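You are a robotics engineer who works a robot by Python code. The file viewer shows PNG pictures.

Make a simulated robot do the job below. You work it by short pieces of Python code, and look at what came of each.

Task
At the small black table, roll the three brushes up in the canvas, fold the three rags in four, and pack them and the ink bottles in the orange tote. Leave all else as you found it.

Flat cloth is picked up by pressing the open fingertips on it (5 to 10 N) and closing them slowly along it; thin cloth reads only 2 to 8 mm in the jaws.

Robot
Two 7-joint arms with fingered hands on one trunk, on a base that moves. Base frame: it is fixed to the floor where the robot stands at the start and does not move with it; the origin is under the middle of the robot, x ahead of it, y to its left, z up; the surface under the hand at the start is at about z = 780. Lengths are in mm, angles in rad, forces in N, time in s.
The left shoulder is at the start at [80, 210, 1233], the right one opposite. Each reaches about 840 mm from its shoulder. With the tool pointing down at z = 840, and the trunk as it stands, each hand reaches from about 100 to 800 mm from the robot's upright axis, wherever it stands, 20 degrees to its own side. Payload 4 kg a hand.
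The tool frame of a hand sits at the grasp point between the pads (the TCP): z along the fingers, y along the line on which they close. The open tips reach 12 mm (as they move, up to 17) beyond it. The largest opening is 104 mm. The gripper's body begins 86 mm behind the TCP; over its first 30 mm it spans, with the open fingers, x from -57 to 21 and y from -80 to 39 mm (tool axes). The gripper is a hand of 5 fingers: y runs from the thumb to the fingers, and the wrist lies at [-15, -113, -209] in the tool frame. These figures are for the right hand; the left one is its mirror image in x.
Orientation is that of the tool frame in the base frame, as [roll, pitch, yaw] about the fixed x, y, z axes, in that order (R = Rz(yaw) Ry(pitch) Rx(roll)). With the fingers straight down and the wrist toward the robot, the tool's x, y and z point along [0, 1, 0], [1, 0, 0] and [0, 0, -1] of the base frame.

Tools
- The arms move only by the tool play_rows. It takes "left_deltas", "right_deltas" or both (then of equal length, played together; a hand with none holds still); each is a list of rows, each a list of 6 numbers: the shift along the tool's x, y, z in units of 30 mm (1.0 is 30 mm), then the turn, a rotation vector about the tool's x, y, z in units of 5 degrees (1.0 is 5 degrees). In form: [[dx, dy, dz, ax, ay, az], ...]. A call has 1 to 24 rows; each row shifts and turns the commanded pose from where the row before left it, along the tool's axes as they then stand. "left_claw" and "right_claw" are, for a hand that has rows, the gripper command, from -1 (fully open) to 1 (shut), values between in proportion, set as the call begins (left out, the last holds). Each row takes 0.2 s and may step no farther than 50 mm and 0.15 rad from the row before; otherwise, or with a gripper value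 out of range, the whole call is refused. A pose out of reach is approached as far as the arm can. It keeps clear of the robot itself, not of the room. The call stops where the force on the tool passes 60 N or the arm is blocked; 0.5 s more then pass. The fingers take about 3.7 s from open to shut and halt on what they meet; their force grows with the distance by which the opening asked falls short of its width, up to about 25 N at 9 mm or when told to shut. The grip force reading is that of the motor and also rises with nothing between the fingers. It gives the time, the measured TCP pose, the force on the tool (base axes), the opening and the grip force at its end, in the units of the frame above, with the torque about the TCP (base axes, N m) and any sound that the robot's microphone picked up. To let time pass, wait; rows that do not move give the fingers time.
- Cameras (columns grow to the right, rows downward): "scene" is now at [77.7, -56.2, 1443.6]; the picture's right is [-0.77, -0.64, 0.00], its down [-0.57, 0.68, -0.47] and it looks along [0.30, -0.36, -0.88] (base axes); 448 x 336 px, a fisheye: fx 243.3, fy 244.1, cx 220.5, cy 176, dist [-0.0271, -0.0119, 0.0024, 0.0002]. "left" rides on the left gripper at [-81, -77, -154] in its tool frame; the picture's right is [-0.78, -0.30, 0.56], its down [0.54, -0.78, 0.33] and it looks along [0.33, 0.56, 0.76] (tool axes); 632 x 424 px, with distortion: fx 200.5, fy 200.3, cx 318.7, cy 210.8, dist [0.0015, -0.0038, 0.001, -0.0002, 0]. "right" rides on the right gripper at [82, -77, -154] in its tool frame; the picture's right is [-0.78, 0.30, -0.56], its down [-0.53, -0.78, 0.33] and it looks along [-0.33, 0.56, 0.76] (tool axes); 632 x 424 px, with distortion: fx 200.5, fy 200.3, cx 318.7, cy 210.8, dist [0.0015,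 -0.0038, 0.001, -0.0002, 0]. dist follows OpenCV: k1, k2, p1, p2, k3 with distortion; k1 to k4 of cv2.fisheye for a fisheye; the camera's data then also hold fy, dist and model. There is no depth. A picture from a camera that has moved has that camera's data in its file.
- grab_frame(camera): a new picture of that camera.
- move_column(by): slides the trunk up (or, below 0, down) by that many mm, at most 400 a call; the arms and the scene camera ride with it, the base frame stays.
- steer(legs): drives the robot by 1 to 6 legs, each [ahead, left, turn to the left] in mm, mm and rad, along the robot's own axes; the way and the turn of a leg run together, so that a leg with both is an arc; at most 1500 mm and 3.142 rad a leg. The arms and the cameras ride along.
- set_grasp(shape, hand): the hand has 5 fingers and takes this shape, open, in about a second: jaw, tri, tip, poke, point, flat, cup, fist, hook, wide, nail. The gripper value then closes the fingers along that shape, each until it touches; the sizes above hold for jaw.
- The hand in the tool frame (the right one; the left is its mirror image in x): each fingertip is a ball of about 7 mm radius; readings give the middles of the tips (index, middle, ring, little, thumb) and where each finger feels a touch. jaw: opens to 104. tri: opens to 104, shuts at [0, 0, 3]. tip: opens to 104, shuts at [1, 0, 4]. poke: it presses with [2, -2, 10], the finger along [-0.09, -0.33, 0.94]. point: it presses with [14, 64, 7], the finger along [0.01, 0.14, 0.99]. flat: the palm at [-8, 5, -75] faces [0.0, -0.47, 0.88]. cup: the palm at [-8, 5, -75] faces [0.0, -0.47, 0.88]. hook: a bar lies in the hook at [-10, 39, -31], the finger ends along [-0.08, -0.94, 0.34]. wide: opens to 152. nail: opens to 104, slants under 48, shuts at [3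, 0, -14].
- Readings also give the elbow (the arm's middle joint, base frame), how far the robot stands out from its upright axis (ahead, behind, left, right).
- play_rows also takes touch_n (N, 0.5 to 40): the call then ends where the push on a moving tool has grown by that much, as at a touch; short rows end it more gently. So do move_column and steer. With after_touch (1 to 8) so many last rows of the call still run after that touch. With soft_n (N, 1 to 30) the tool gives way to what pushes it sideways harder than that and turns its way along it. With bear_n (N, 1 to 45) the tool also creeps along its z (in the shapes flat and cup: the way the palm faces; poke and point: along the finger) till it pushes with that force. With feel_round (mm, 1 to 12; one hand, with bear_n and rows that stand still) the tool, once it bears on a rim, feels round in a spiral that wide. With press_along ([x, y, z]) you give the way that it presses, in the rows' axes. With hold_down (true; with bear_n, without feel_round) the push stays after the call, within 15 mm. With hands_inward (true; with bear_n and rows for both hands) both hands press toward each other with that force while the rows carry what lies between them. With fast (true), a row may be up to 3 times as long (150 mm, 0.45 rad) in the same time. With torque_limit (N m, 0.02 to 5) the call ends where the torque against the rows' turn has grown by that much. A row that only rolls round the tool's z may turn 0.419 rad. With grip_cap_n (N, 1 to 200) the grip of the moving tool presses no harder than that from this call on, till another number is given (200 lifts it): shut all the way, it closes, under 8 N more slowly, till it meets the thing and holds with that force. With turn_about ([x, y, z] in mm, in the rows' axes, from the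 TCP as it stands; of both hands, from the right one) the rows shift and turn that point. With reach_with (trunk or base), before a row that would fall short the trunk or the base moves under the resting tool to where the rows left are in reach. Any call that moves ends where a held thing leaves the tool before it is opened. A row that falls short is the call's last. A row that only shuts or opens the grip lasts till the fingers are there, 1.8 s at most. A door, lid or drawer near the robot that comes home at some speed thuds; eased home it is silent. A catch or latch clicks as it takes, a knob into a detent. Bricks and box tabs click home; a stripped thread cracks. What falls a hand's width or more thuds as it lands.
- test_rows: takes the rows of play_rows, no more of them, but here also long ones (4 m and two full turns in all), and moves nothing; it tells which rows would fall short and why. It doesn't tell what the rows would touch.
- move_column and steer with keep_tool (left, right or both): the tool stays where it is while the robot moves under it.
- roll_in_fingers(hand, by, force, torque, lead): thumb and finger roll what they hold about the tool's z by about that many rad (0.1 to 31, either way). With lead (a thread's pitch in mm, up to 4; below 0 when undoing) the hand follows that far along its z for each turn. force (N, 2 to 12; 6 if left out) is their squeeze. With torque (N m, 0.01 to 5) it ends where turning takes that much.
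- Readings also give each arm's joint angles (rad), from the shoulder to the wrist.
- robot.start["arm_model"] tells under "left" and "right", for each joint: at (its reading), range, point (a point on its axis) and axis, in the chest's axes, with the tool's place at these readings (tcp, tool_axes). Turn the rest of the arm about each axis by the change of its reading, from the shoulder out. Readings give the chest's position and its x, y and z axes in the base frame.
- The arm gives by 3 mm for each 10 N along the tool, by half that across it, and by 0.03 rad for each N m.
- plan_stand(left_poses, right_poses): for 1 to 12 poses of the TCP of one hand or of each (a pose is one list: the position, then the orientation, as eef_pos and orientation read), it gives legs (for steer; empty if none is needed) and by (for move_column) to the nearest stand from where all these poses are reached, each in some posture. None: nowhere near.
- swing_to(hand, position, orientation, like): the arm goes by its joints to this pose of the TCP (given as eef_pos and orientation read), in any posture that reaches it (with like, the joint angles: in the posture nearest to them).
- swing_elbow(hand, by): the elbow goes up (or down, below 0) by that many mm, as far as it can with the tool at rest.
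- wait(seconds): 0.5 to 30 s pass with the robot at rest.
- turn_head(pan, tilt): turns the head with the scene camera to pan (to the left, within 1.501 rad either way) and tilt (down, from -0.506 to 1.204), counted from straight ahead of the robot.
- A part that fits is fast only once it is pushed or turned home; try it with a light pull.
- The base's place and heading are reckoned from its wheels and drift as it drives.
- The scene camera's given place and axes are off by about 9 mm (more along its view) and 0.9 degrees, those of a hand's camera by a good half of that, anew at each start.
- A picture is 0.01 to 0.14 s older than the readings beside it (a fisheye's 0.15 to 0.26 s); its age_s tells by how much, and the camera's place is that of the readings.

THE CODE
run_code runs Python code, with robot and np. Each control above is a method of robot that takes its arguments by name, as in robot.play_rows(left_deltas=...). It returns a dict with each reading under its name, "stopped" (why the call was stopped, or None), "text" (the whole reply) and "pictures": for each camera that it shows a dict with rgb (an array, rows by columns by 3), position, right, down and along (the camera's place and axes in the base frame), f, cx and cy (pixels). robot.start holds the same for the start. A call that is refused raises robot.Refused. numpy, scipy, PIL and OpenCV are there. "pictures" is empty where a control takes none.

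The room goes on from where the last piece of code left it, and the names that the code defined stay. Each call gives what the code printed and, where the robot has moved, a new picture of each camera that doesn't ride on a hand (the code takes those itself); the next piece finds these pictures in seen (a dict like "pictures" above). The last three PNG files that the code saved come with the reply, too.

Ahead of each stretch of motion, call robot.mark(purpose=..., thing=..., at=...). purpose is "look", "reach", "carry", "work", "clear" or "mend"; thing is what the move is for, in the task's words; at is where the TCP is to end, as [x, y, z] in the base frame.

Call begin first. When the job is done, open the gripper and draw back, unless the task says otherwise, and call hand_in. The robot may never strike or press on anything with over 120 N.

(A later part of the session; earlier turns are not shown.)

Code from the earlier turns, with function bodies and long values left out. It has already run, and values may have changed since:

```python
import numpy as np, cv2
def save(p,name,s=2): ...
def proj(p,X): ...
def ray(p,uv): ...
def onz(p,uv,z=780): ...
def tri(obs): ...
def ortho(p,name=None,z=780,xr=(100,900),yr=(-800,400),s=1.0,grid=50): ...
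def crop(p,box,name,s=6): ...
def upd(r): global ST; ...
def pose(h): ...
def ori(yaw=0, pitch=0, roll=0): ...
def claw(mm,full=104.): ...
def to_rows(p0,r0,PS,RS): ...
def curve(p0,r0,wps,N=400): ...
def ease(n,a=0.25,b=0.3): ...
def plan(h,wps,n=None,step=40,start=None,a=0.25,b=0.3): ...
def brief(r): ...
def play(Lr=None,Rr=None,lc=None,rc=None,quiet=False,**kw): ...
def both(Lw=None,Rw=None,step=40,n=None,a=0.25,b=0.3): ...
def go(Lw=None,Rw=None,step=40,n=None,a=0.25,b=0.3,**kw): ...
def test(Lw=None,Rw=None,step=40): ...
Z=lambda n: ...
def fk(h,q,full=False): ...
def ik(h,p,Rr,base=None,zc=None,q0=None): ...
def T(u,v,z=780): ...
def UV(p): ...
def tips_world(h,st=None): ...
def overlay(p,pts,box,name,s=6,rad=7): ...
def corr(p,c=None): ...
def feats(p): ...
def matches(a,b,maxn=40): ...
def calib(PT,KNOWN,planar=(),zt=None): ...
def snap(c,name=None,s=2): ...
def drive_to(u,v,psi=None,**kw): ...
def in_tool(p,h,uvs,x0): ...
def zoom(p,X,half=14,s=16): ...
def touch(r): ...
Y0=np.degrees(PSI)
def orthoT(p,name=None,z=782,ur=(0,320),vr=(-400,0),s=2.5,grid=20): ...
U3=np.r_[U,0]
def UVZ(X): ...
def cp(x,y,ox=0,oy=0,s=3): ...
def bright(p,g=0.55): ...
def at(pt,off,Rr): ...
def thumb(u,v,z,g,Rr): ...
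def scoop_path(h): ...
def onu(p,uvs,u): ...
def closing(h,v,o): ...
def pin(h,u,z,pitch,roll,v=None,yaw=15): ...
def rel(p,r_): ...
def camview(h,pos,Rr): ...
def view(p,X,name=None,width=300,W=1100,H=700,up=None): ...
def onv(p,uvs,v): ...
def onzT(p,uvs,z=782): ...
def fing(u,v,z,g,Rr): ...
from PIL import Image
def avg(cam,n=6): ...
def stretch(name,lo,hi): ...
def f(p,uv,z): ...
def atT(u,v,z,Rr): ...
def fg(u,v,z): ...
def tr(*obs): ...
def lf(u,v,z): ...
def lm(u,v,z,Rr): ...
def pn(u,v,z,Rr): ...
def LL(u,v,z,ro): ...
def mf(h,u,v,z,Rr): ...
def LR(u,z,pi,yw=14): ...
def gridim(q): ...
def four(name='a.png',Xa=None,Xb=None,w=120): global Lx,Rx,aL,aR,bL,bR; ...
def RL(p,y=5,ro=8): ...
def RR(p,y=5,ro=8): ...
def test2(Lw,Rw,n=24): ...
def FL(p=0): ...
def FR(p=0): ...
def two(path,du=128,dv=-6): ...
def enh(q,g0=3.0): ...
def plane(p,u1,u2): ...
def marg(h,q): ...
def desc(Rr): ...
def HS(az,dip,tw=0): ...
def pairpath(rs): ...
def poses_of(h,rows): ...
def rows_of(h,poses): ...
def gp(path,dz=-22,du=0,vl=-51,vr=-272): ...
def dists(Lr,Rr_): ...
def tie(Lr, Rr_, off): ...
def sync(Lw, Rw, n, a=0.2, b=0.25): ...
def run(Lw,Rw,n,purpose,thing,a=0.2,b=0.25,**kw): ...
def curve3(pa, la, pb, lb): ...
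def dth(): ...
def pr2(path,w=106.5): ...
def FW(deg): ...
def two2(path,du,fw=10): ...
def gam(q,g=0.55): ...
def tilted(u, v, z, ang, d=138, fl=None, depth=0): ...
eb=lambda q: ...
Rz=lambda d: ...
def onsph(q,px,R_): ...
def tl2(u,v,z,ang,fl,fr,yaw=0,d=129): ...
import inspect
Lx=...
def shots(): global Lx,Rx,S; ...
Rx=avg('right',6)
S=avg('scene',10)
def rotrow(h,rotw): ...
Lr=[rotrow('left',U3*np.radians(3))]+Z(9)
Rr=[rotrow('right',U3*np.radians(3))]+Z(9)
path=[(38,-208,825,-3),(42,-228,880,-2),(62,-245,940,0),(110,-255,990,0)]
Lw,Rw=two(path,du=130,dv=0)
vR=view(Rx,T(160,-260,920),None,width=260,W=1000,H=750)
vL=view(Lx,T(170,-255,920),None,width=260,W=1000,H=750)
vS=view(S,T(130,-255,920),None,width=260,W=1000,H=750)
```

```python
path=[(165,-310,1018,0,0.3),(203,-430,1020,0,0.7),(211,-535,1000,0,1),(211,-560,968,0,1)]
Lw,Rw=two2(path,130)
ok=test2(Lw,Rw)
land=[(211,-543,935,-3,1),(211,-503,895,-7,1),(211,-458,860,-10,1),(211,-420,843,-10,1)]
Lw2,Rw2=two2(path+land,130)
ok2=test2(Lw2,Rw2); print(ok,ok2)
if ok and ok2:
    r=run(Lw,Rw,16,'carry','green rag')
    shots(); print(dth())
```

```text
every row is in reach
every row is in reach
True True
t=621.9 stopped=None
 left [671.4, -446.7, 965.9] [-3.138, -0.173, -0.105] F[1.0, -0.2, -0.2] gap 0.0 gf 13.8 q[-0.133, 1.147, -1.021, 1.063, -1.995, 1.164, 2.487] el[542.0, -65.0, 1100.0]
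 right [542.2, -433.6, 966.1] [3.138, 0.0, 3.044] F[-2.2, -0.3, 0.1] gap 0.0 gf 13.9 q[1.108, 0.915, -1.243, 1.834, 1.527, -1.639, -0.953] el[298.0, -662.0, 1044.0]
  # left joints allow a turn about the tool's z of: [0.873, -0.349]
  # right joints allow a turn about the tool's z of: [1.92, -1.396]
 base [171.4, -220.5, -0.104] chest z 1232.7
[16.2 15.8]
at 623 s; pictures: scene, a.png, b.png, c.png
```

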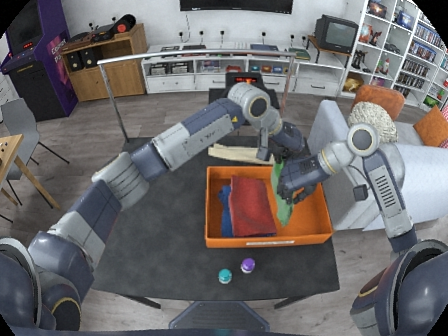

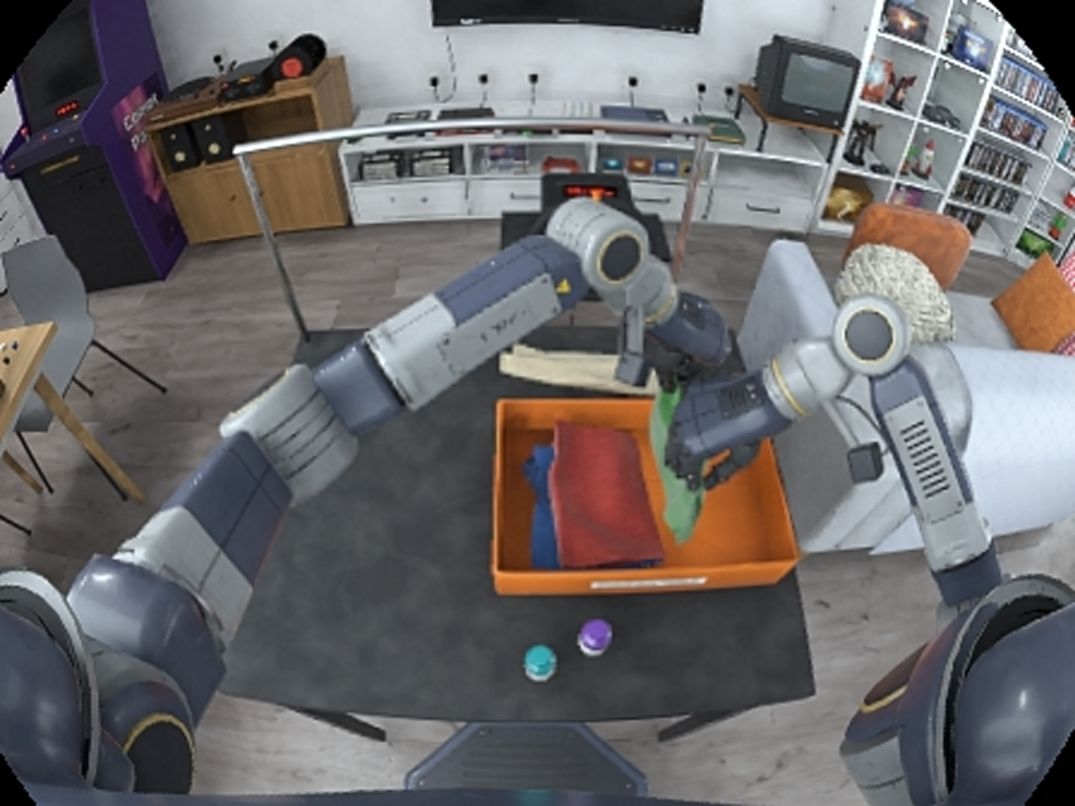

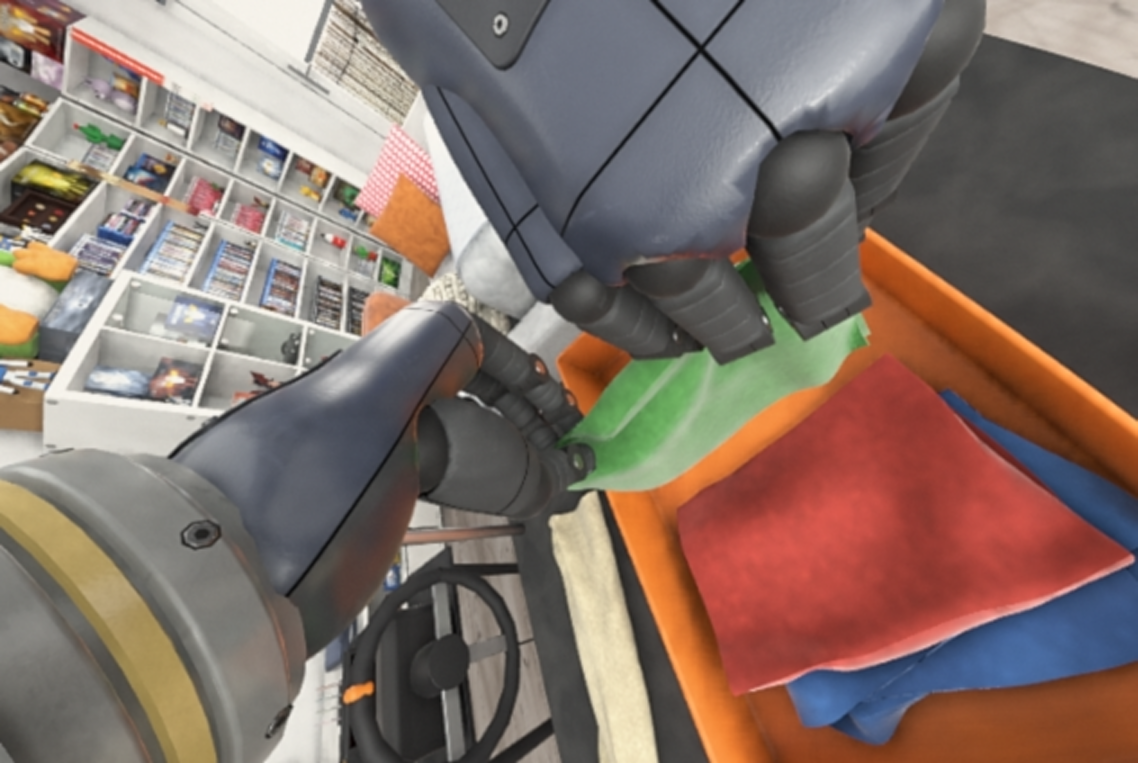

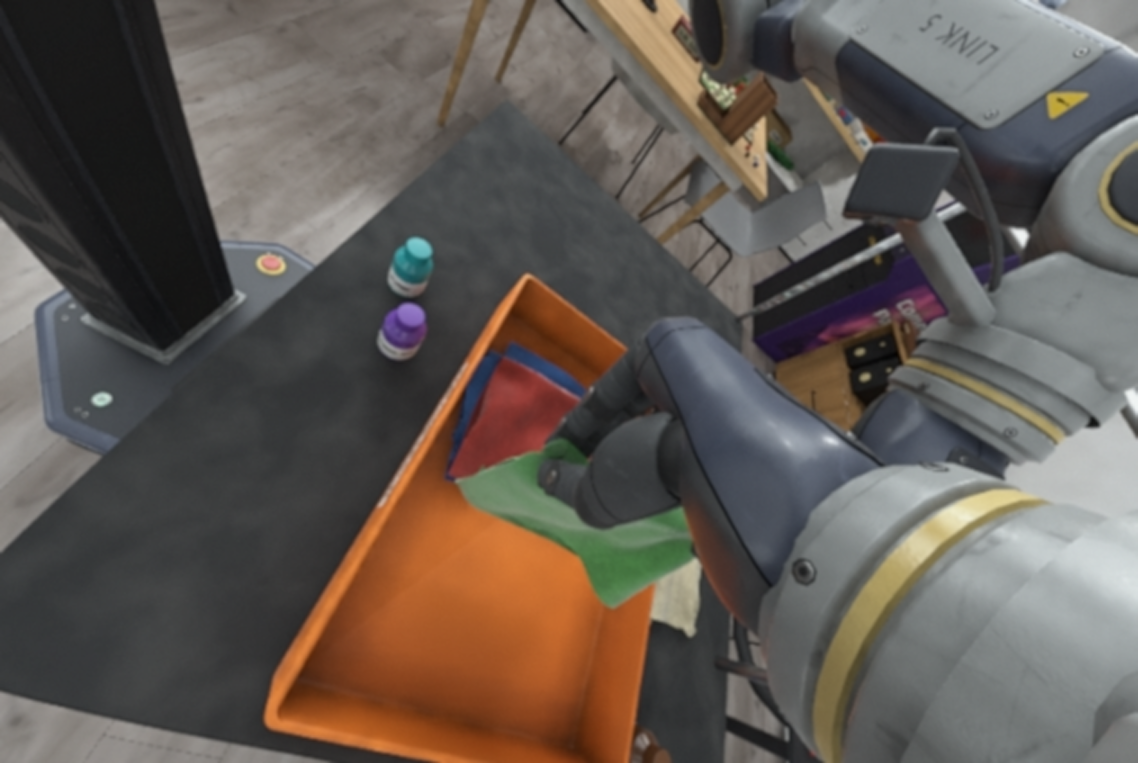

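```python
k=1.8;ks=2.4
print('red near fold corner',tr((Lx,(1130/k,559/k)),(Rx,(503/k,360/k)),(S,(561/ks,564/ks))))
print('red far fold corner',tr((Lx,(737/k,693/k)),(S,(557/ks,422/ks))))
print('red near hem corner',tr((Lx,(887/k,356/k)),(Rx,(448/k,478/k)),(S,(664/ks,560/ks))))
print('red far hem corner',tr((Lx,(679/k,512/k)),(S,(632/ks,431/ks))))
print('green near bottom',tr((Lx,(866/k,343/k)),(Rx,(456/k,481/k)),(S,(681/ks,543/ks))))
```

```text
red near fold corner (array([ 189.1, -431.5,  805.9]), ([1.7, 1.4, 1.3],))
red far fold corner (array([ 379.9, -427.9,  835.6]), ([1.5, 1.5],))
red near hem corner (array([ 196. , -561.2,  800.4]), ([1.7, 2.5, 2.5],))
red far hem corner (array([ 363.5, -530.3,  835.8]), ([2.2, 2.2],))
green near bottom (array([ 200.4, -569.7,  835.5]), ([3.7, 2.6, 4.4],))
at 623 s; pictures: none, as the robot has not moved
```

```python
land=[(211,-545,940,-3,1),(211,-505,898,-7,1),(211,-460,862,-10,1),(211,-420,843,-10,1)]
Lw,Rw=two2(land,130)
r=run(Lw,Rw,16,'carry','green rag',touch_n=12)
shots(); print(dth(),[UVZ(pose(h)[0]) for h in ('left','right')])
```

```text
t=631.6 stopped=None
 left [685.3, -306.2, 843.6] [2.968, -0.177, -0.096] F[-0.6, 0.0, 0.4] gap 0.0 gf 14.0 q[0.347, 0.724, -1.045, 1.208, -1.876, 1.066, 1.934] el[457.0, 44.0, 1001.0]
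 right [557.0, -292.7, 843.3] [-2.97, 0.002, 3.042] F[-2.9, 0.3, 0.8] gap 0.0 gf 14.0 q[0.661, 0.759, -1.477, 1.674, 1.054, -1.333, -0.677] el[368.0, -593.0, 1014.0]
  # left joints allow a turn about the tool's z of: [2.793, -0.873]
  # right joints allow a turn about the tool's z of: [2.094, -1.396]
 base [171.4, -220.5, -0.104] chest z 1232.7
[16.2 15.8] [array([ 340.3, -419.2,  843.6]), array([ 211.3, -418.6,  843.3])]
at 632 s; pictures: scene, a.png, b.png, c.png
```

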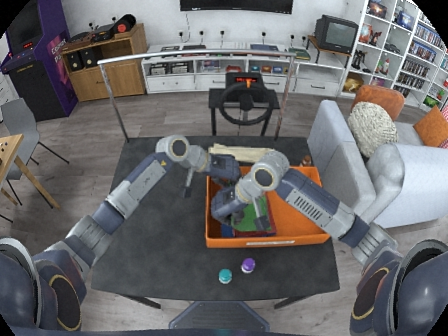

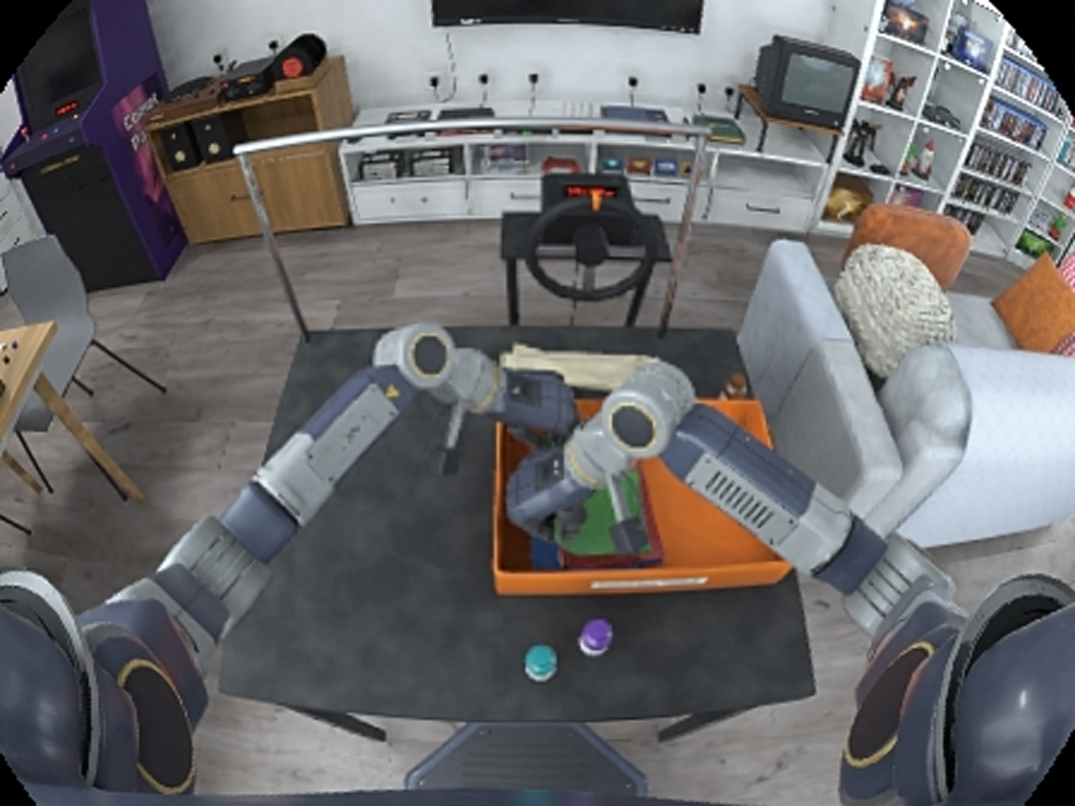

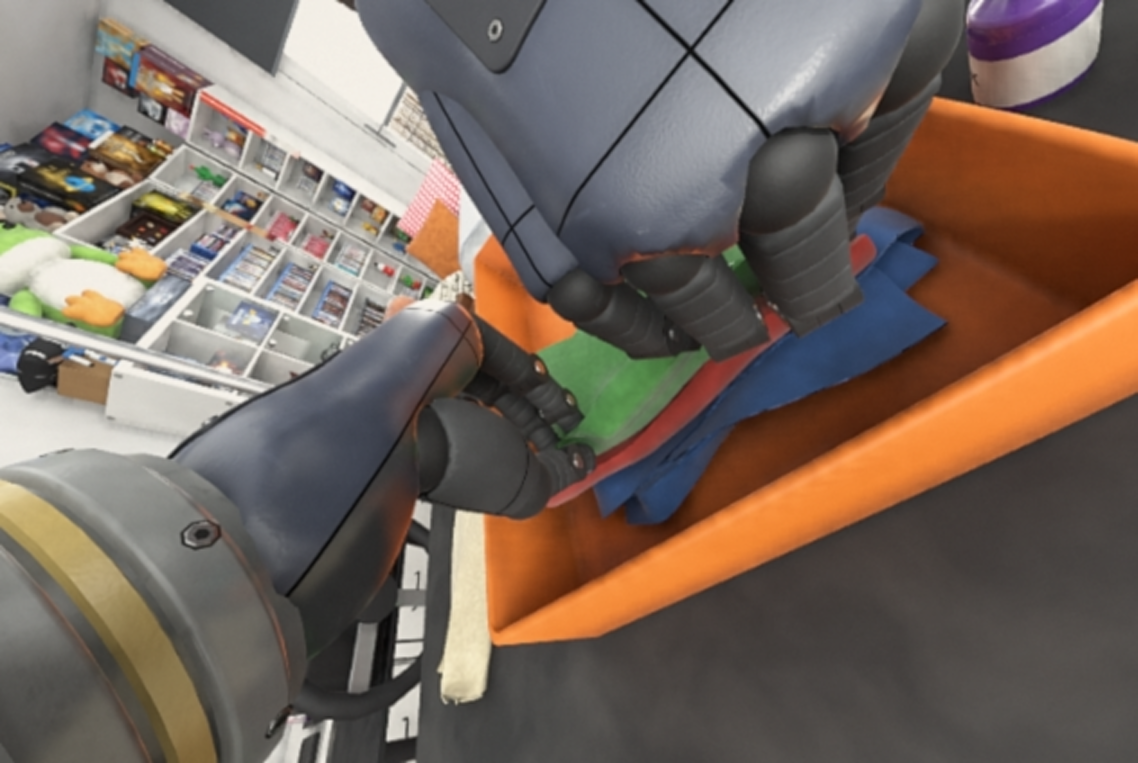

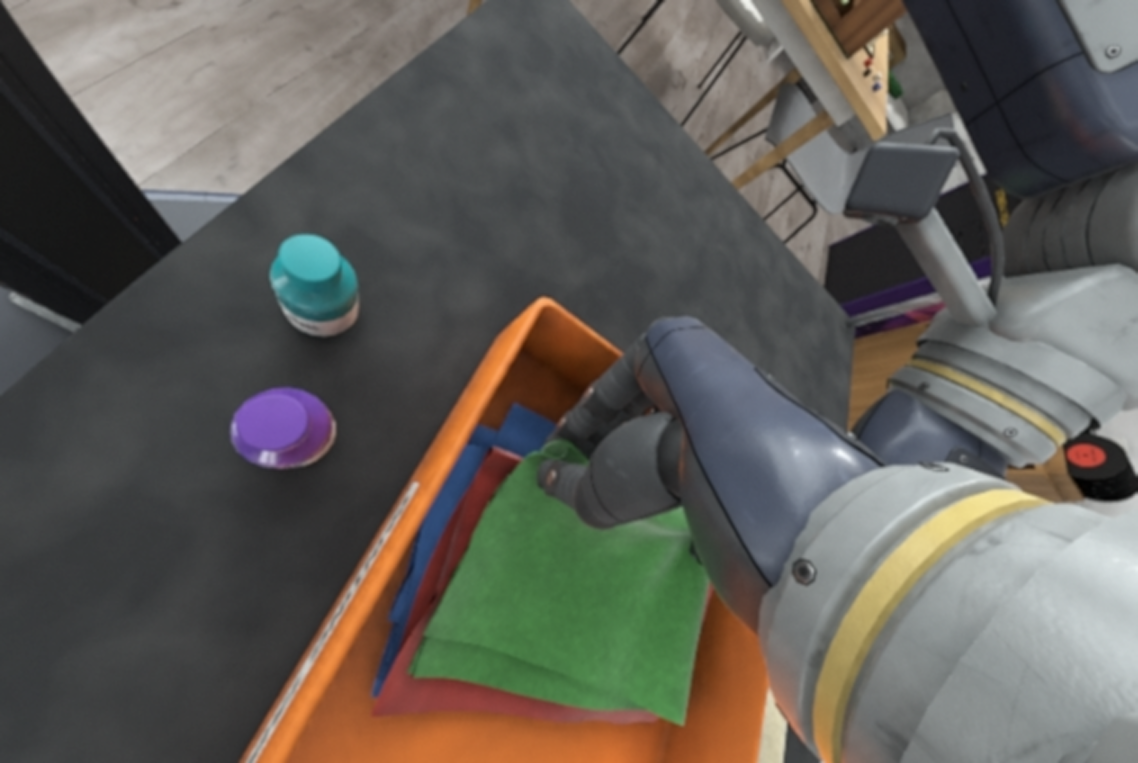

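```python
path=[(211,-416,839,-10,1),(211,-413,843,-10,1),(211,-410,868,-9,1),(210,-408,915,-6,0.8)]
Lw,Rw=two2(path,130)
Lr,Rr=sync(Lw,Rw,14,0.7,0.25)
robot.mark(purpose='clear',thing='green rag',at=[float(x) for x in Rw[-1][0]])
r=play(Lr,Rr,lc=claw(34),rc=claw(34))
shots(); print(dth())
```

```text
t=635.5 stopped=None
 left [686.3, -295.0, 914.4] [3.034, -0.141, -0.107] F[0.1, -0.6, -1.3] gap 35.6 gf 0.0 q[0.342, 0.857, -1.009, 1.323, -1.894, 1.244, 2.142] el[486.0, 50.0, 1028.0]
 right [556.5, -282.5, 914.6] [-3.032, 0.0, 3.039] F[-2.3, 1.5, -1.7] gap 33.0 gf 0.1 q[0.616, 0.855, -1.344, 1.784, 1.175, -1.429, -0.572] el[389.0, -598.0, 1033.0]
  # left joints allow a turn about the tool's z of: [2.967, -0.698]
  # right joints allow a turn about the tool's z of: [1.745, -1.571]
 base [171.4, -220.5, -0.104] chest z 1232.7
[49.4 48.9]
at 635 s; pictures: scene, a.png, b.png, c.png
```

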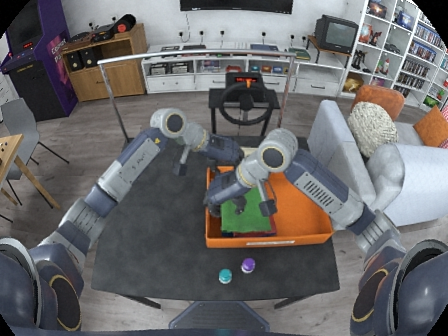

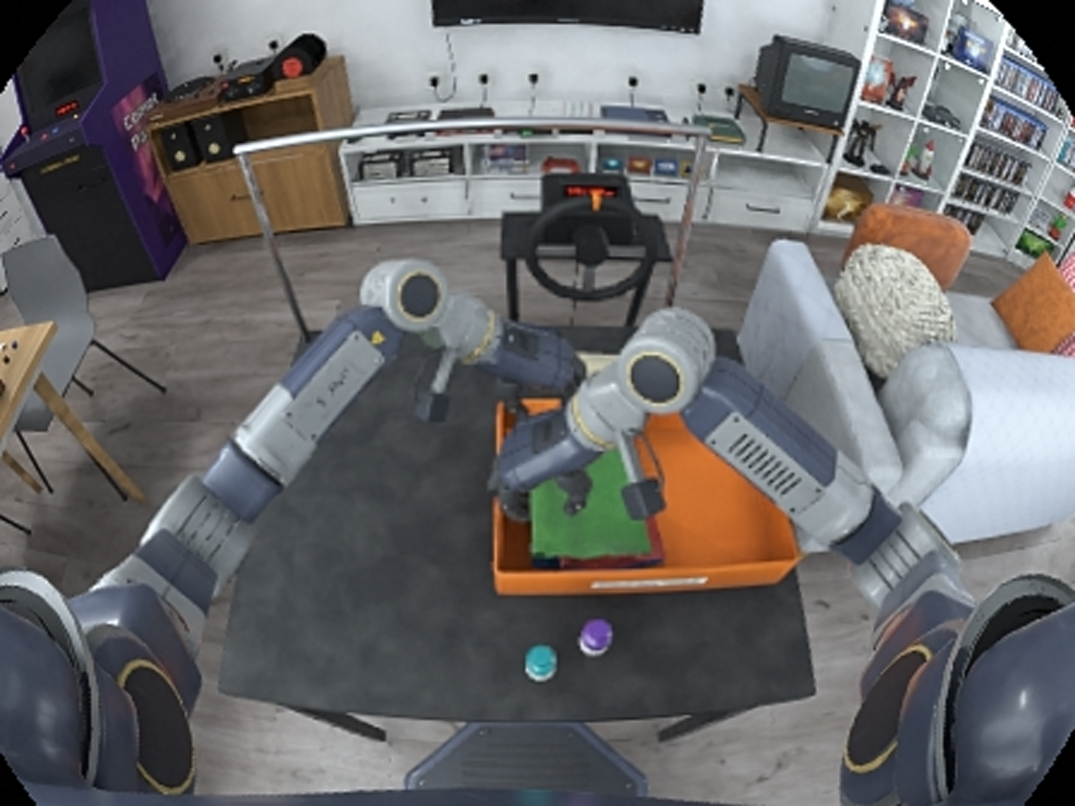

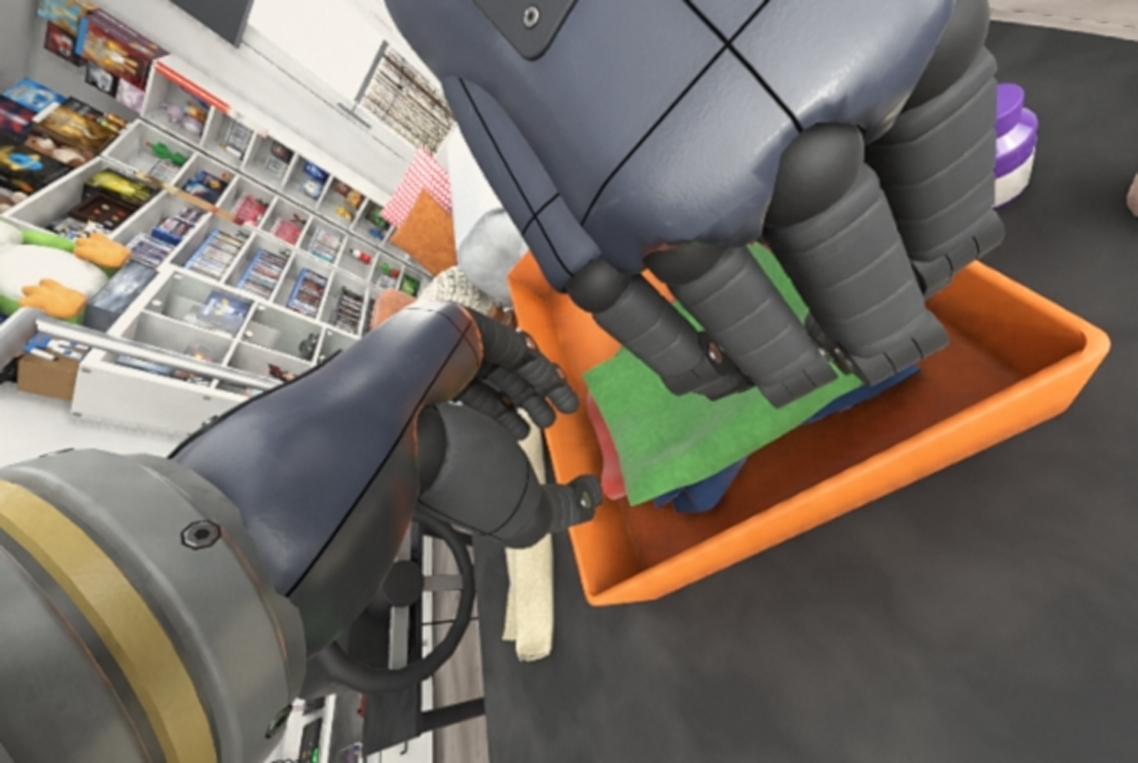

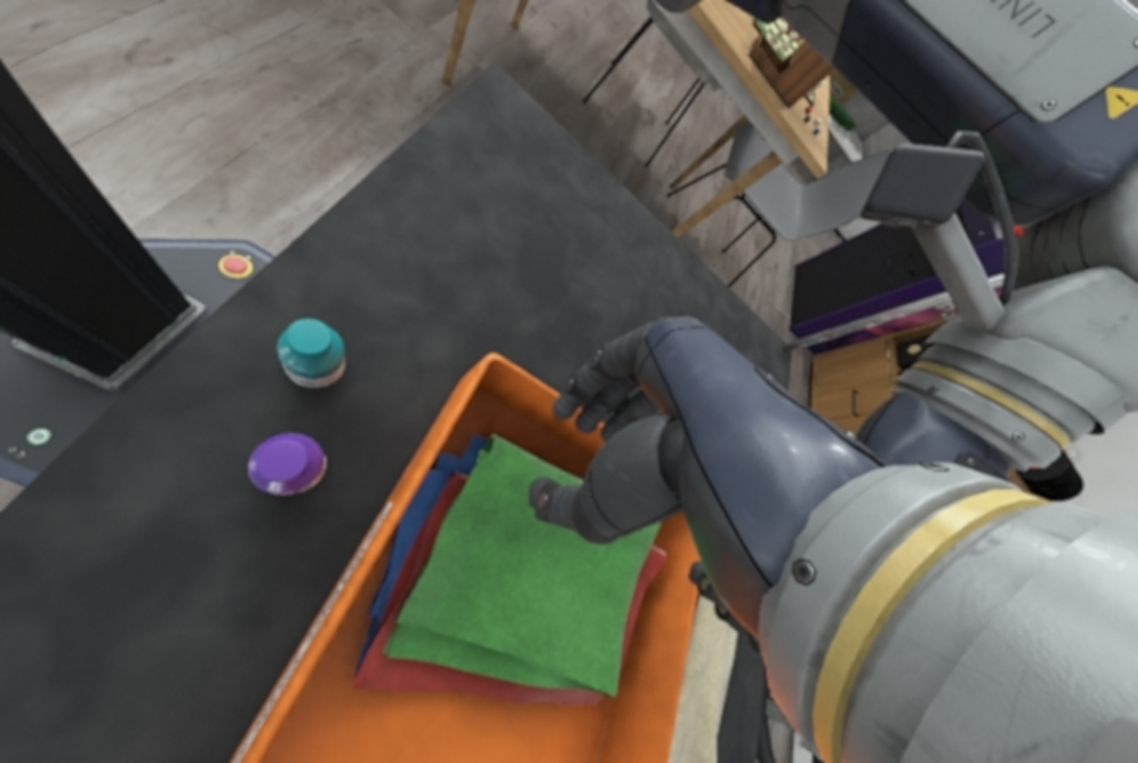

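```python
k=1.8;ks=2.4
print('green near fold',tr((Rx,(493/k,437/k)),(S,(531/ks,551/ks))))
print('green near hem',tr((Rx,(387/k,657/k)),(S,(652/ks,551/ks))))
print('green far hem',tr((Rx,(615/k,695/k)),(Lx,(584/k,372/k))))
print('red far hem',tr((Rx,(603/k,704/k)),(Lx,(588/k,395/k))))
vL=view(Lx,T(500,-420,795),None,width=260,W=1000,H=750); Image.fromarray(gridim(vL)).save('a.png')
vL2=view(Lx,T(300,-450,810),None,width=260,W=1000,H=750); Image.fromarray(gridim(vL2)).save('b.png')
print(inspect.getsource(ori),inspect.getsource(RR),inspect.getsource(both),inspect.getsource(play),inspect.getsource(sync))
```

```text
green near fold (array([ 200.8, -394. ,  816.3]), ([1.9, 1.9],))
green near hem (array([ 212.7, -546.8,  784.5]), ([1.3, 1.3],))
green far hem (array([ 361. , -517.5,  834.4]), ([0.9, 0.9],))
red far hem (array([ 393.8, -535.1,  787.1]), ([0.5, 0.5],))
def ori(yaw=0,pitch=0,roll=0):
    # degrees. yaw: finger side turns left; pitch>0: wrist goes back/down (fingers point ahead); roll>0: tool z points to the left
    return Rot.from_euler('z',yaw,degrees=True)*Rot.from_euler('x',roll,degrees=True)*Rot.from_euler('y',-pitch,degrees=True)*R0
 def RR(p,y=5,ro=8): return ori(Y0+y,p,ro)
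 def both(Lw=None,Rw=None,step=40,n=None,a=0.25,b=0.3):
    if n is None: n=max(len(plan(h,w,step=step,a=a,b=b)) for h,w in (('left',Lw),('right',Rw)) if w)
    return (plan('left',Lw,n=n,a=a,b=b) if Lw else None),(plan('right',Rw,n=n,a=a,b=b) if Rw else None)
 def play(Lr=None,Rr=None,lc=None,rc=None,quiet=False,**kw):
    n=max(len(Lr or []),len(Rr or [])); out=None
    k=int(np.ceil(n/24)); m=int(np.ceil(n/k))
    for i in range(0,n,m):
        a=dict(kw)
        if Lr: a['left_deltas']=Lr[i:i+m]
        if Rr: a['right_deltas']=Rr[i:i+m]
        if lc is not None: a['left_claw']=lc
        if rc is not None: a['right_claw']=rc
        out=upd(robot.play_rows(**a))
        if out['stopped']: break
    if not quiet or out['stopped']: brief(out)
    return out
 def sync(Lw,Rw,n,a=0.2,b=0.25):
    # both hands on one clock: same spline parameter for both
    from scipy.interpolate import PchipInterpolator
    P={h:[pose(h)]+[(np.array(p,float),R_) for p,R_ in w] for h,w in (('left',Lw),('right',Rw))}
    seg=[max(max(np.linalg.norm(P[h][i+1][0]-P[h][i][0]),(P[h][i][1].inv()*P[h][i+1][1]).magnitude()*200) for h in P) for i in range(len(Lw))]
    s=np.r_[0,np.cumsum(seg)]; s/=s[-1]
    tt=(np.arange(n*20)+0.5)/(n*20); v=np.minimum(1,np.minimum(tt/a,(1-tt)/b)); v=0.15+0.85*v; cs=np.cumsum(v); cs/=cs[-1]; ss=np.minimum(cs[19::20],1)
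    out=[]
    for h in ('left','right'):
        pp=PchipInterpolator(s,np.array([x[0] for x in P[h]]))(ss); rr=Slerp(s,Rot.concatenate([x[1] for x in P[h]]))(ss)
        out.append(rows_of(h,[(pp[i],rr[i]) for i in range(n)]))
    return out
at 635 s; pictures: a.png, b.png
```

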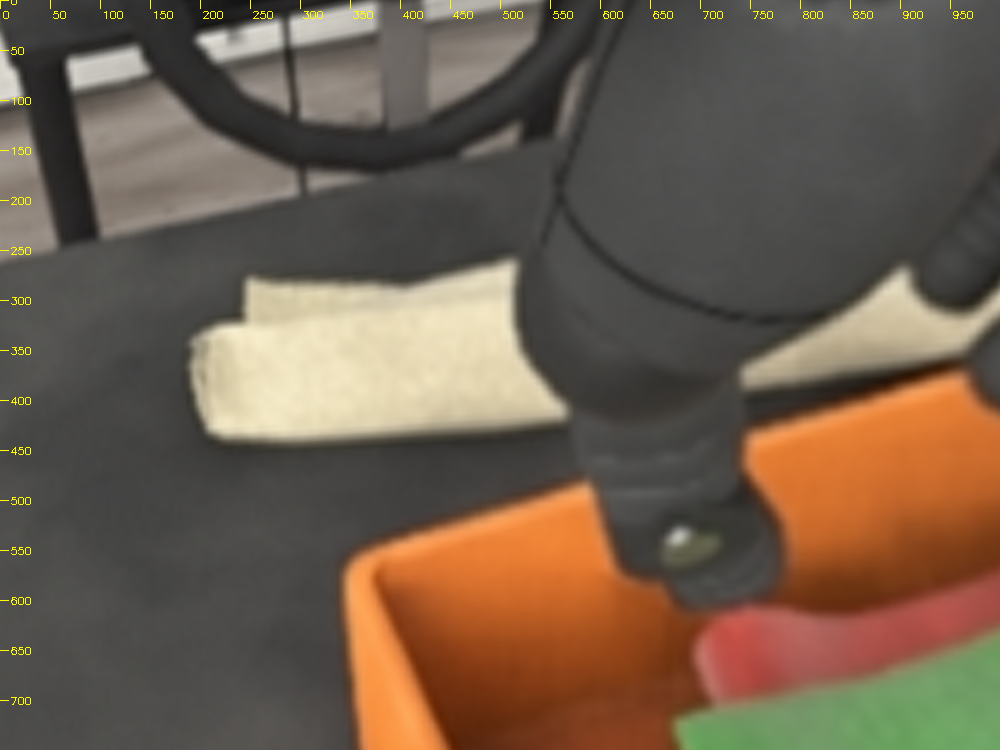

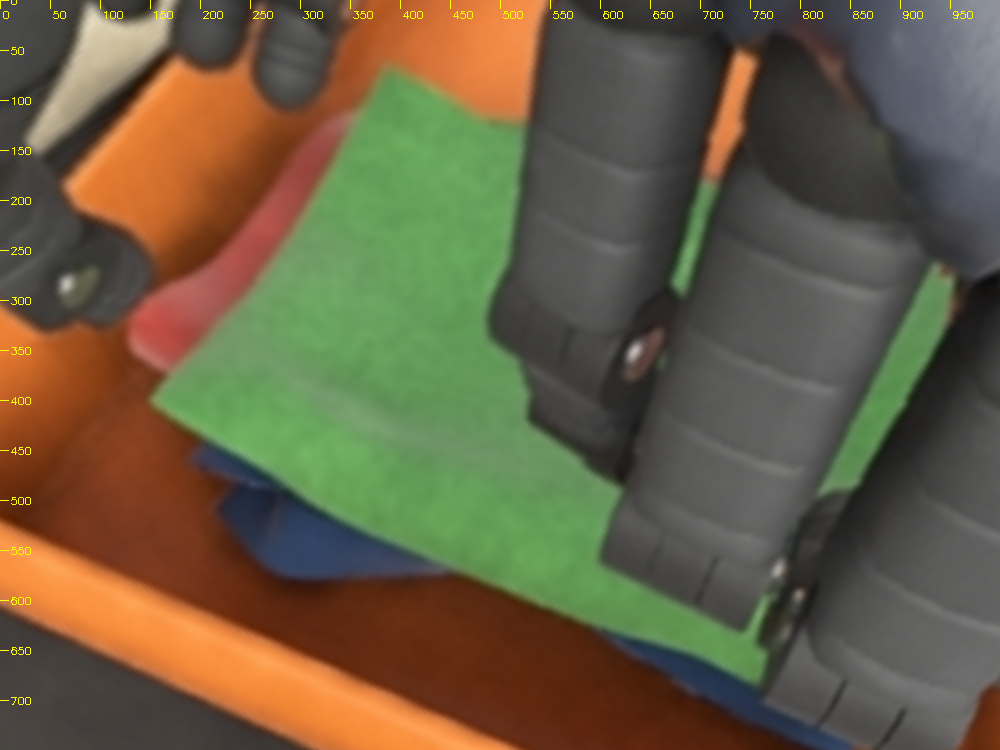

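```python
print(f(S,np.array([(501,353),(503,372),(515,345),(545,349),(600,353),(662,356),(667,394),(600,388),(550,380)])/2.4,788))
print(f(vL,[(190,340),(210,435),(247,278),(247,320),(410,287),(515,260),(515,295),(565,418),(745,385)],788))
Lw=[(T(345,-330,935),FL(-3)),(T(345,-225,940),FL(0))]
Rw=[(T(300,-470,945),ori(Y0+50,0,0)),(T(470,-465,905),ori(Y0+5,0,0))]
test2(Lw,Rw); test2(Lw,Rw+[(T(505,-463,850),ori(Y0,0,0)),(T(505,-463,791),ori(Y0,0,0))])
```

```text
[[ 543.4 -346.1]
 [ 504.5 -350.4]
 [ 560.5 -367.8]
 [ 552.  -415.2]
 [ 544.3 -501.9]
 [ 540.1 -601.7]
 [ 463.6 -598.7]
 [ 474.  -496.6]
 [ 488.9 -421.7]]
[[ 552.6 -349.4]
 [ 513.7 -345.7]
 [ 573.7 -370.9]
 [ 555.1 -366. ]
 [ 552.1 -413.2]
 [ 552.6 -446. ]
 [ 537.4 -439.8]
 [ 485.4 -432.2]
 [ 479.2 -481.7]]
every row is in reach
every row is in reach
at 635 s; pictures: scene
```

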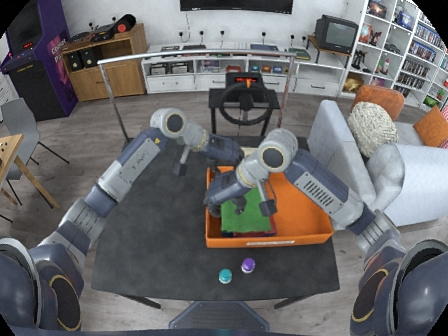

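```python
Lw=[(T(350,-310,935),FL(-3)),(T(370,-205,935),FL(0))]
Rw=[(T(270,-475,940),ori(Y0+55,0,0)),(T(490,-463,885),ori(Y0,0,0))]
Lr=plan('left',Lw,n=18,a=0.15,b=0.5); Rr=plan('right',Rw,n=18,a=0.4,b=0.25)
t=robot.test_rows(left_deltas=Lr,right_deltas=Rr); print(t['text'].split('\n')[0])
if 'every row is in reach' in t['text']:
    robot.mark(purpose='reach',thing='canvas roll',at=[float(x) for x in Rw[-1][0]])
    r=play(Lr,Rr,rc=claw(84))
    shots()
```

```text
every row is in reach
t=640.1 stopped=None
 left [736.0, -95.9, 935.4] [-3.138, 0.002, -0.096] F[-0.2, -0.8, 0.0] gap 35.6 gf 0.0 q[0.618, 1.037, -0.955, 1.1, -1.717, 1.607, 1.876] el[487.0, 120.0, 1070.0]
 right [829.7, -364.2, 885.1] [3.138, -0.002, 1.471] F[-2.0, 0.0, -1.3] gap 86.8 gf 0.0 q[0.215, 0.979, -1.03, 1.037, 0.396, -1.129, 0.695] el[460.0, -528.0, 1057.0]
  # left joints allow a turn about the tool's z of: [4.363, -1.047]
  # right joints allow a turn about the tool's z of: [1.222, -1.396]
 base [171.4, -220.5, -0.104] chest z 1232.5
at 640 s; pictures: scene, a.png, b.png, c.png
```

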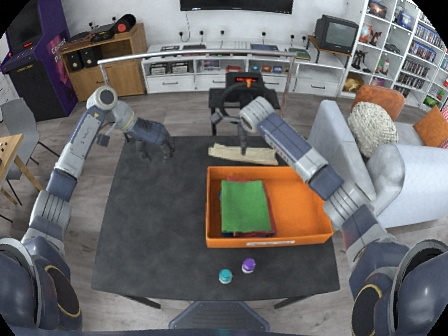

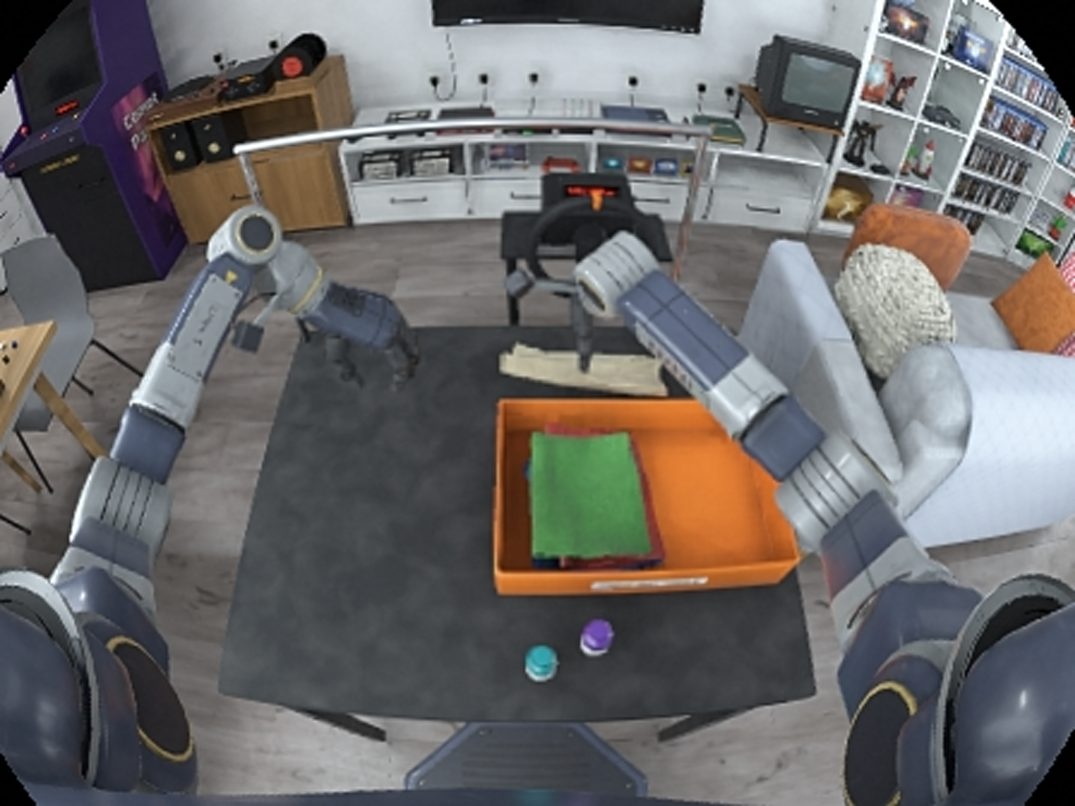

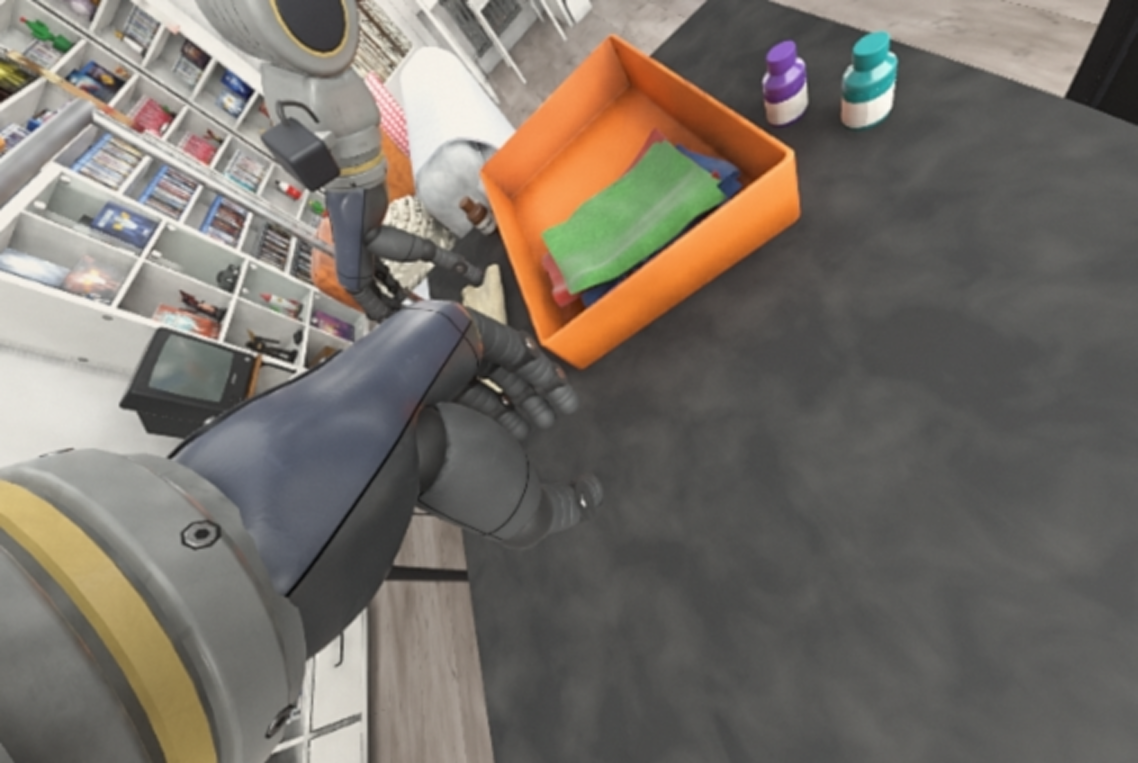

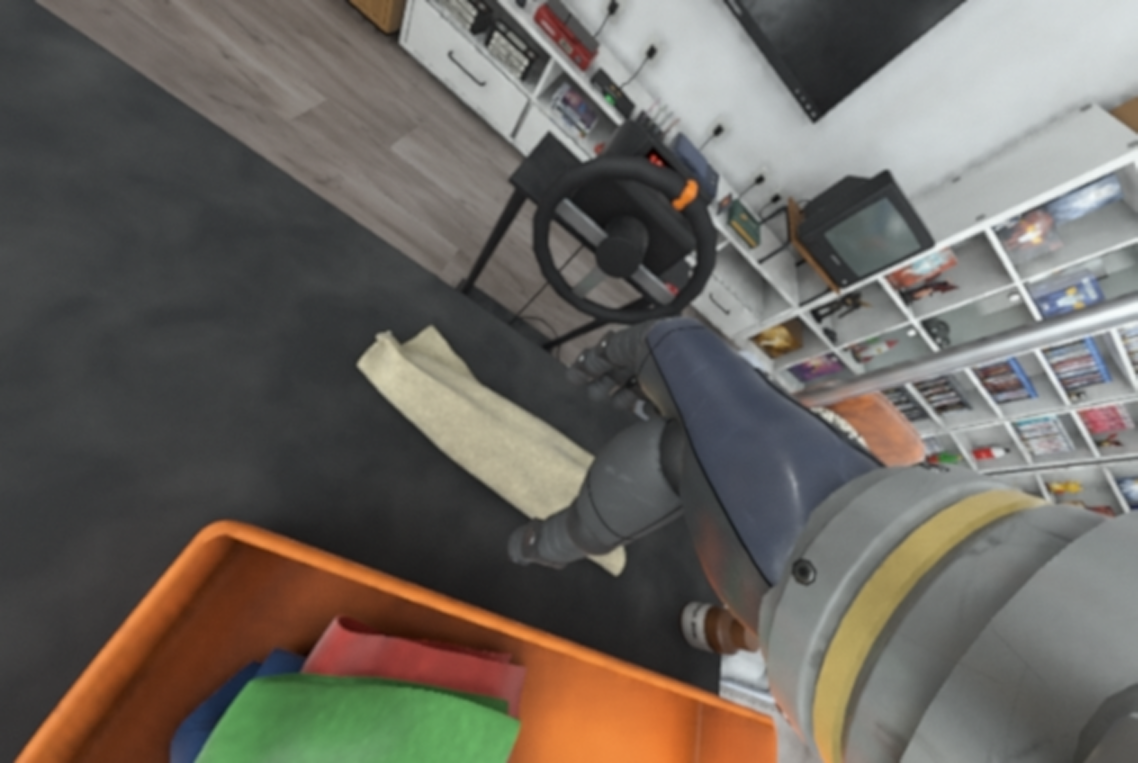

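```python
Rx=avg('right',8); S=avg('scene',10); Lx=avg('left',6)
def con(q,lo=90,hi=230): return dict(q,rgb=np.clip((q['rgb'].astype(float)-lo)*255/(hi-lo),0,255).astype(np.uint8))
orthoT(con(Rx,40,210),'a.png',z=790,ur=(440,600),vr=(-620,-330),s=4,grid=20)
orthoT(con(S,60,240),'b.png',z=790,ur=(440,600),vr=(-620,-330),s=4,grid=20)
vL=view(Lx,T(290,-470,810),None,width=300,W=1000,H=700); vS=view(S,T(290,-470,810),None,width=300,W=1000,H=700)
Image.fromarray(np.vstack([gridim(vL),gridim(vS)])).save('c.png')
```

```text
at 640 s; pictures: a.png, b.png, c.png
```

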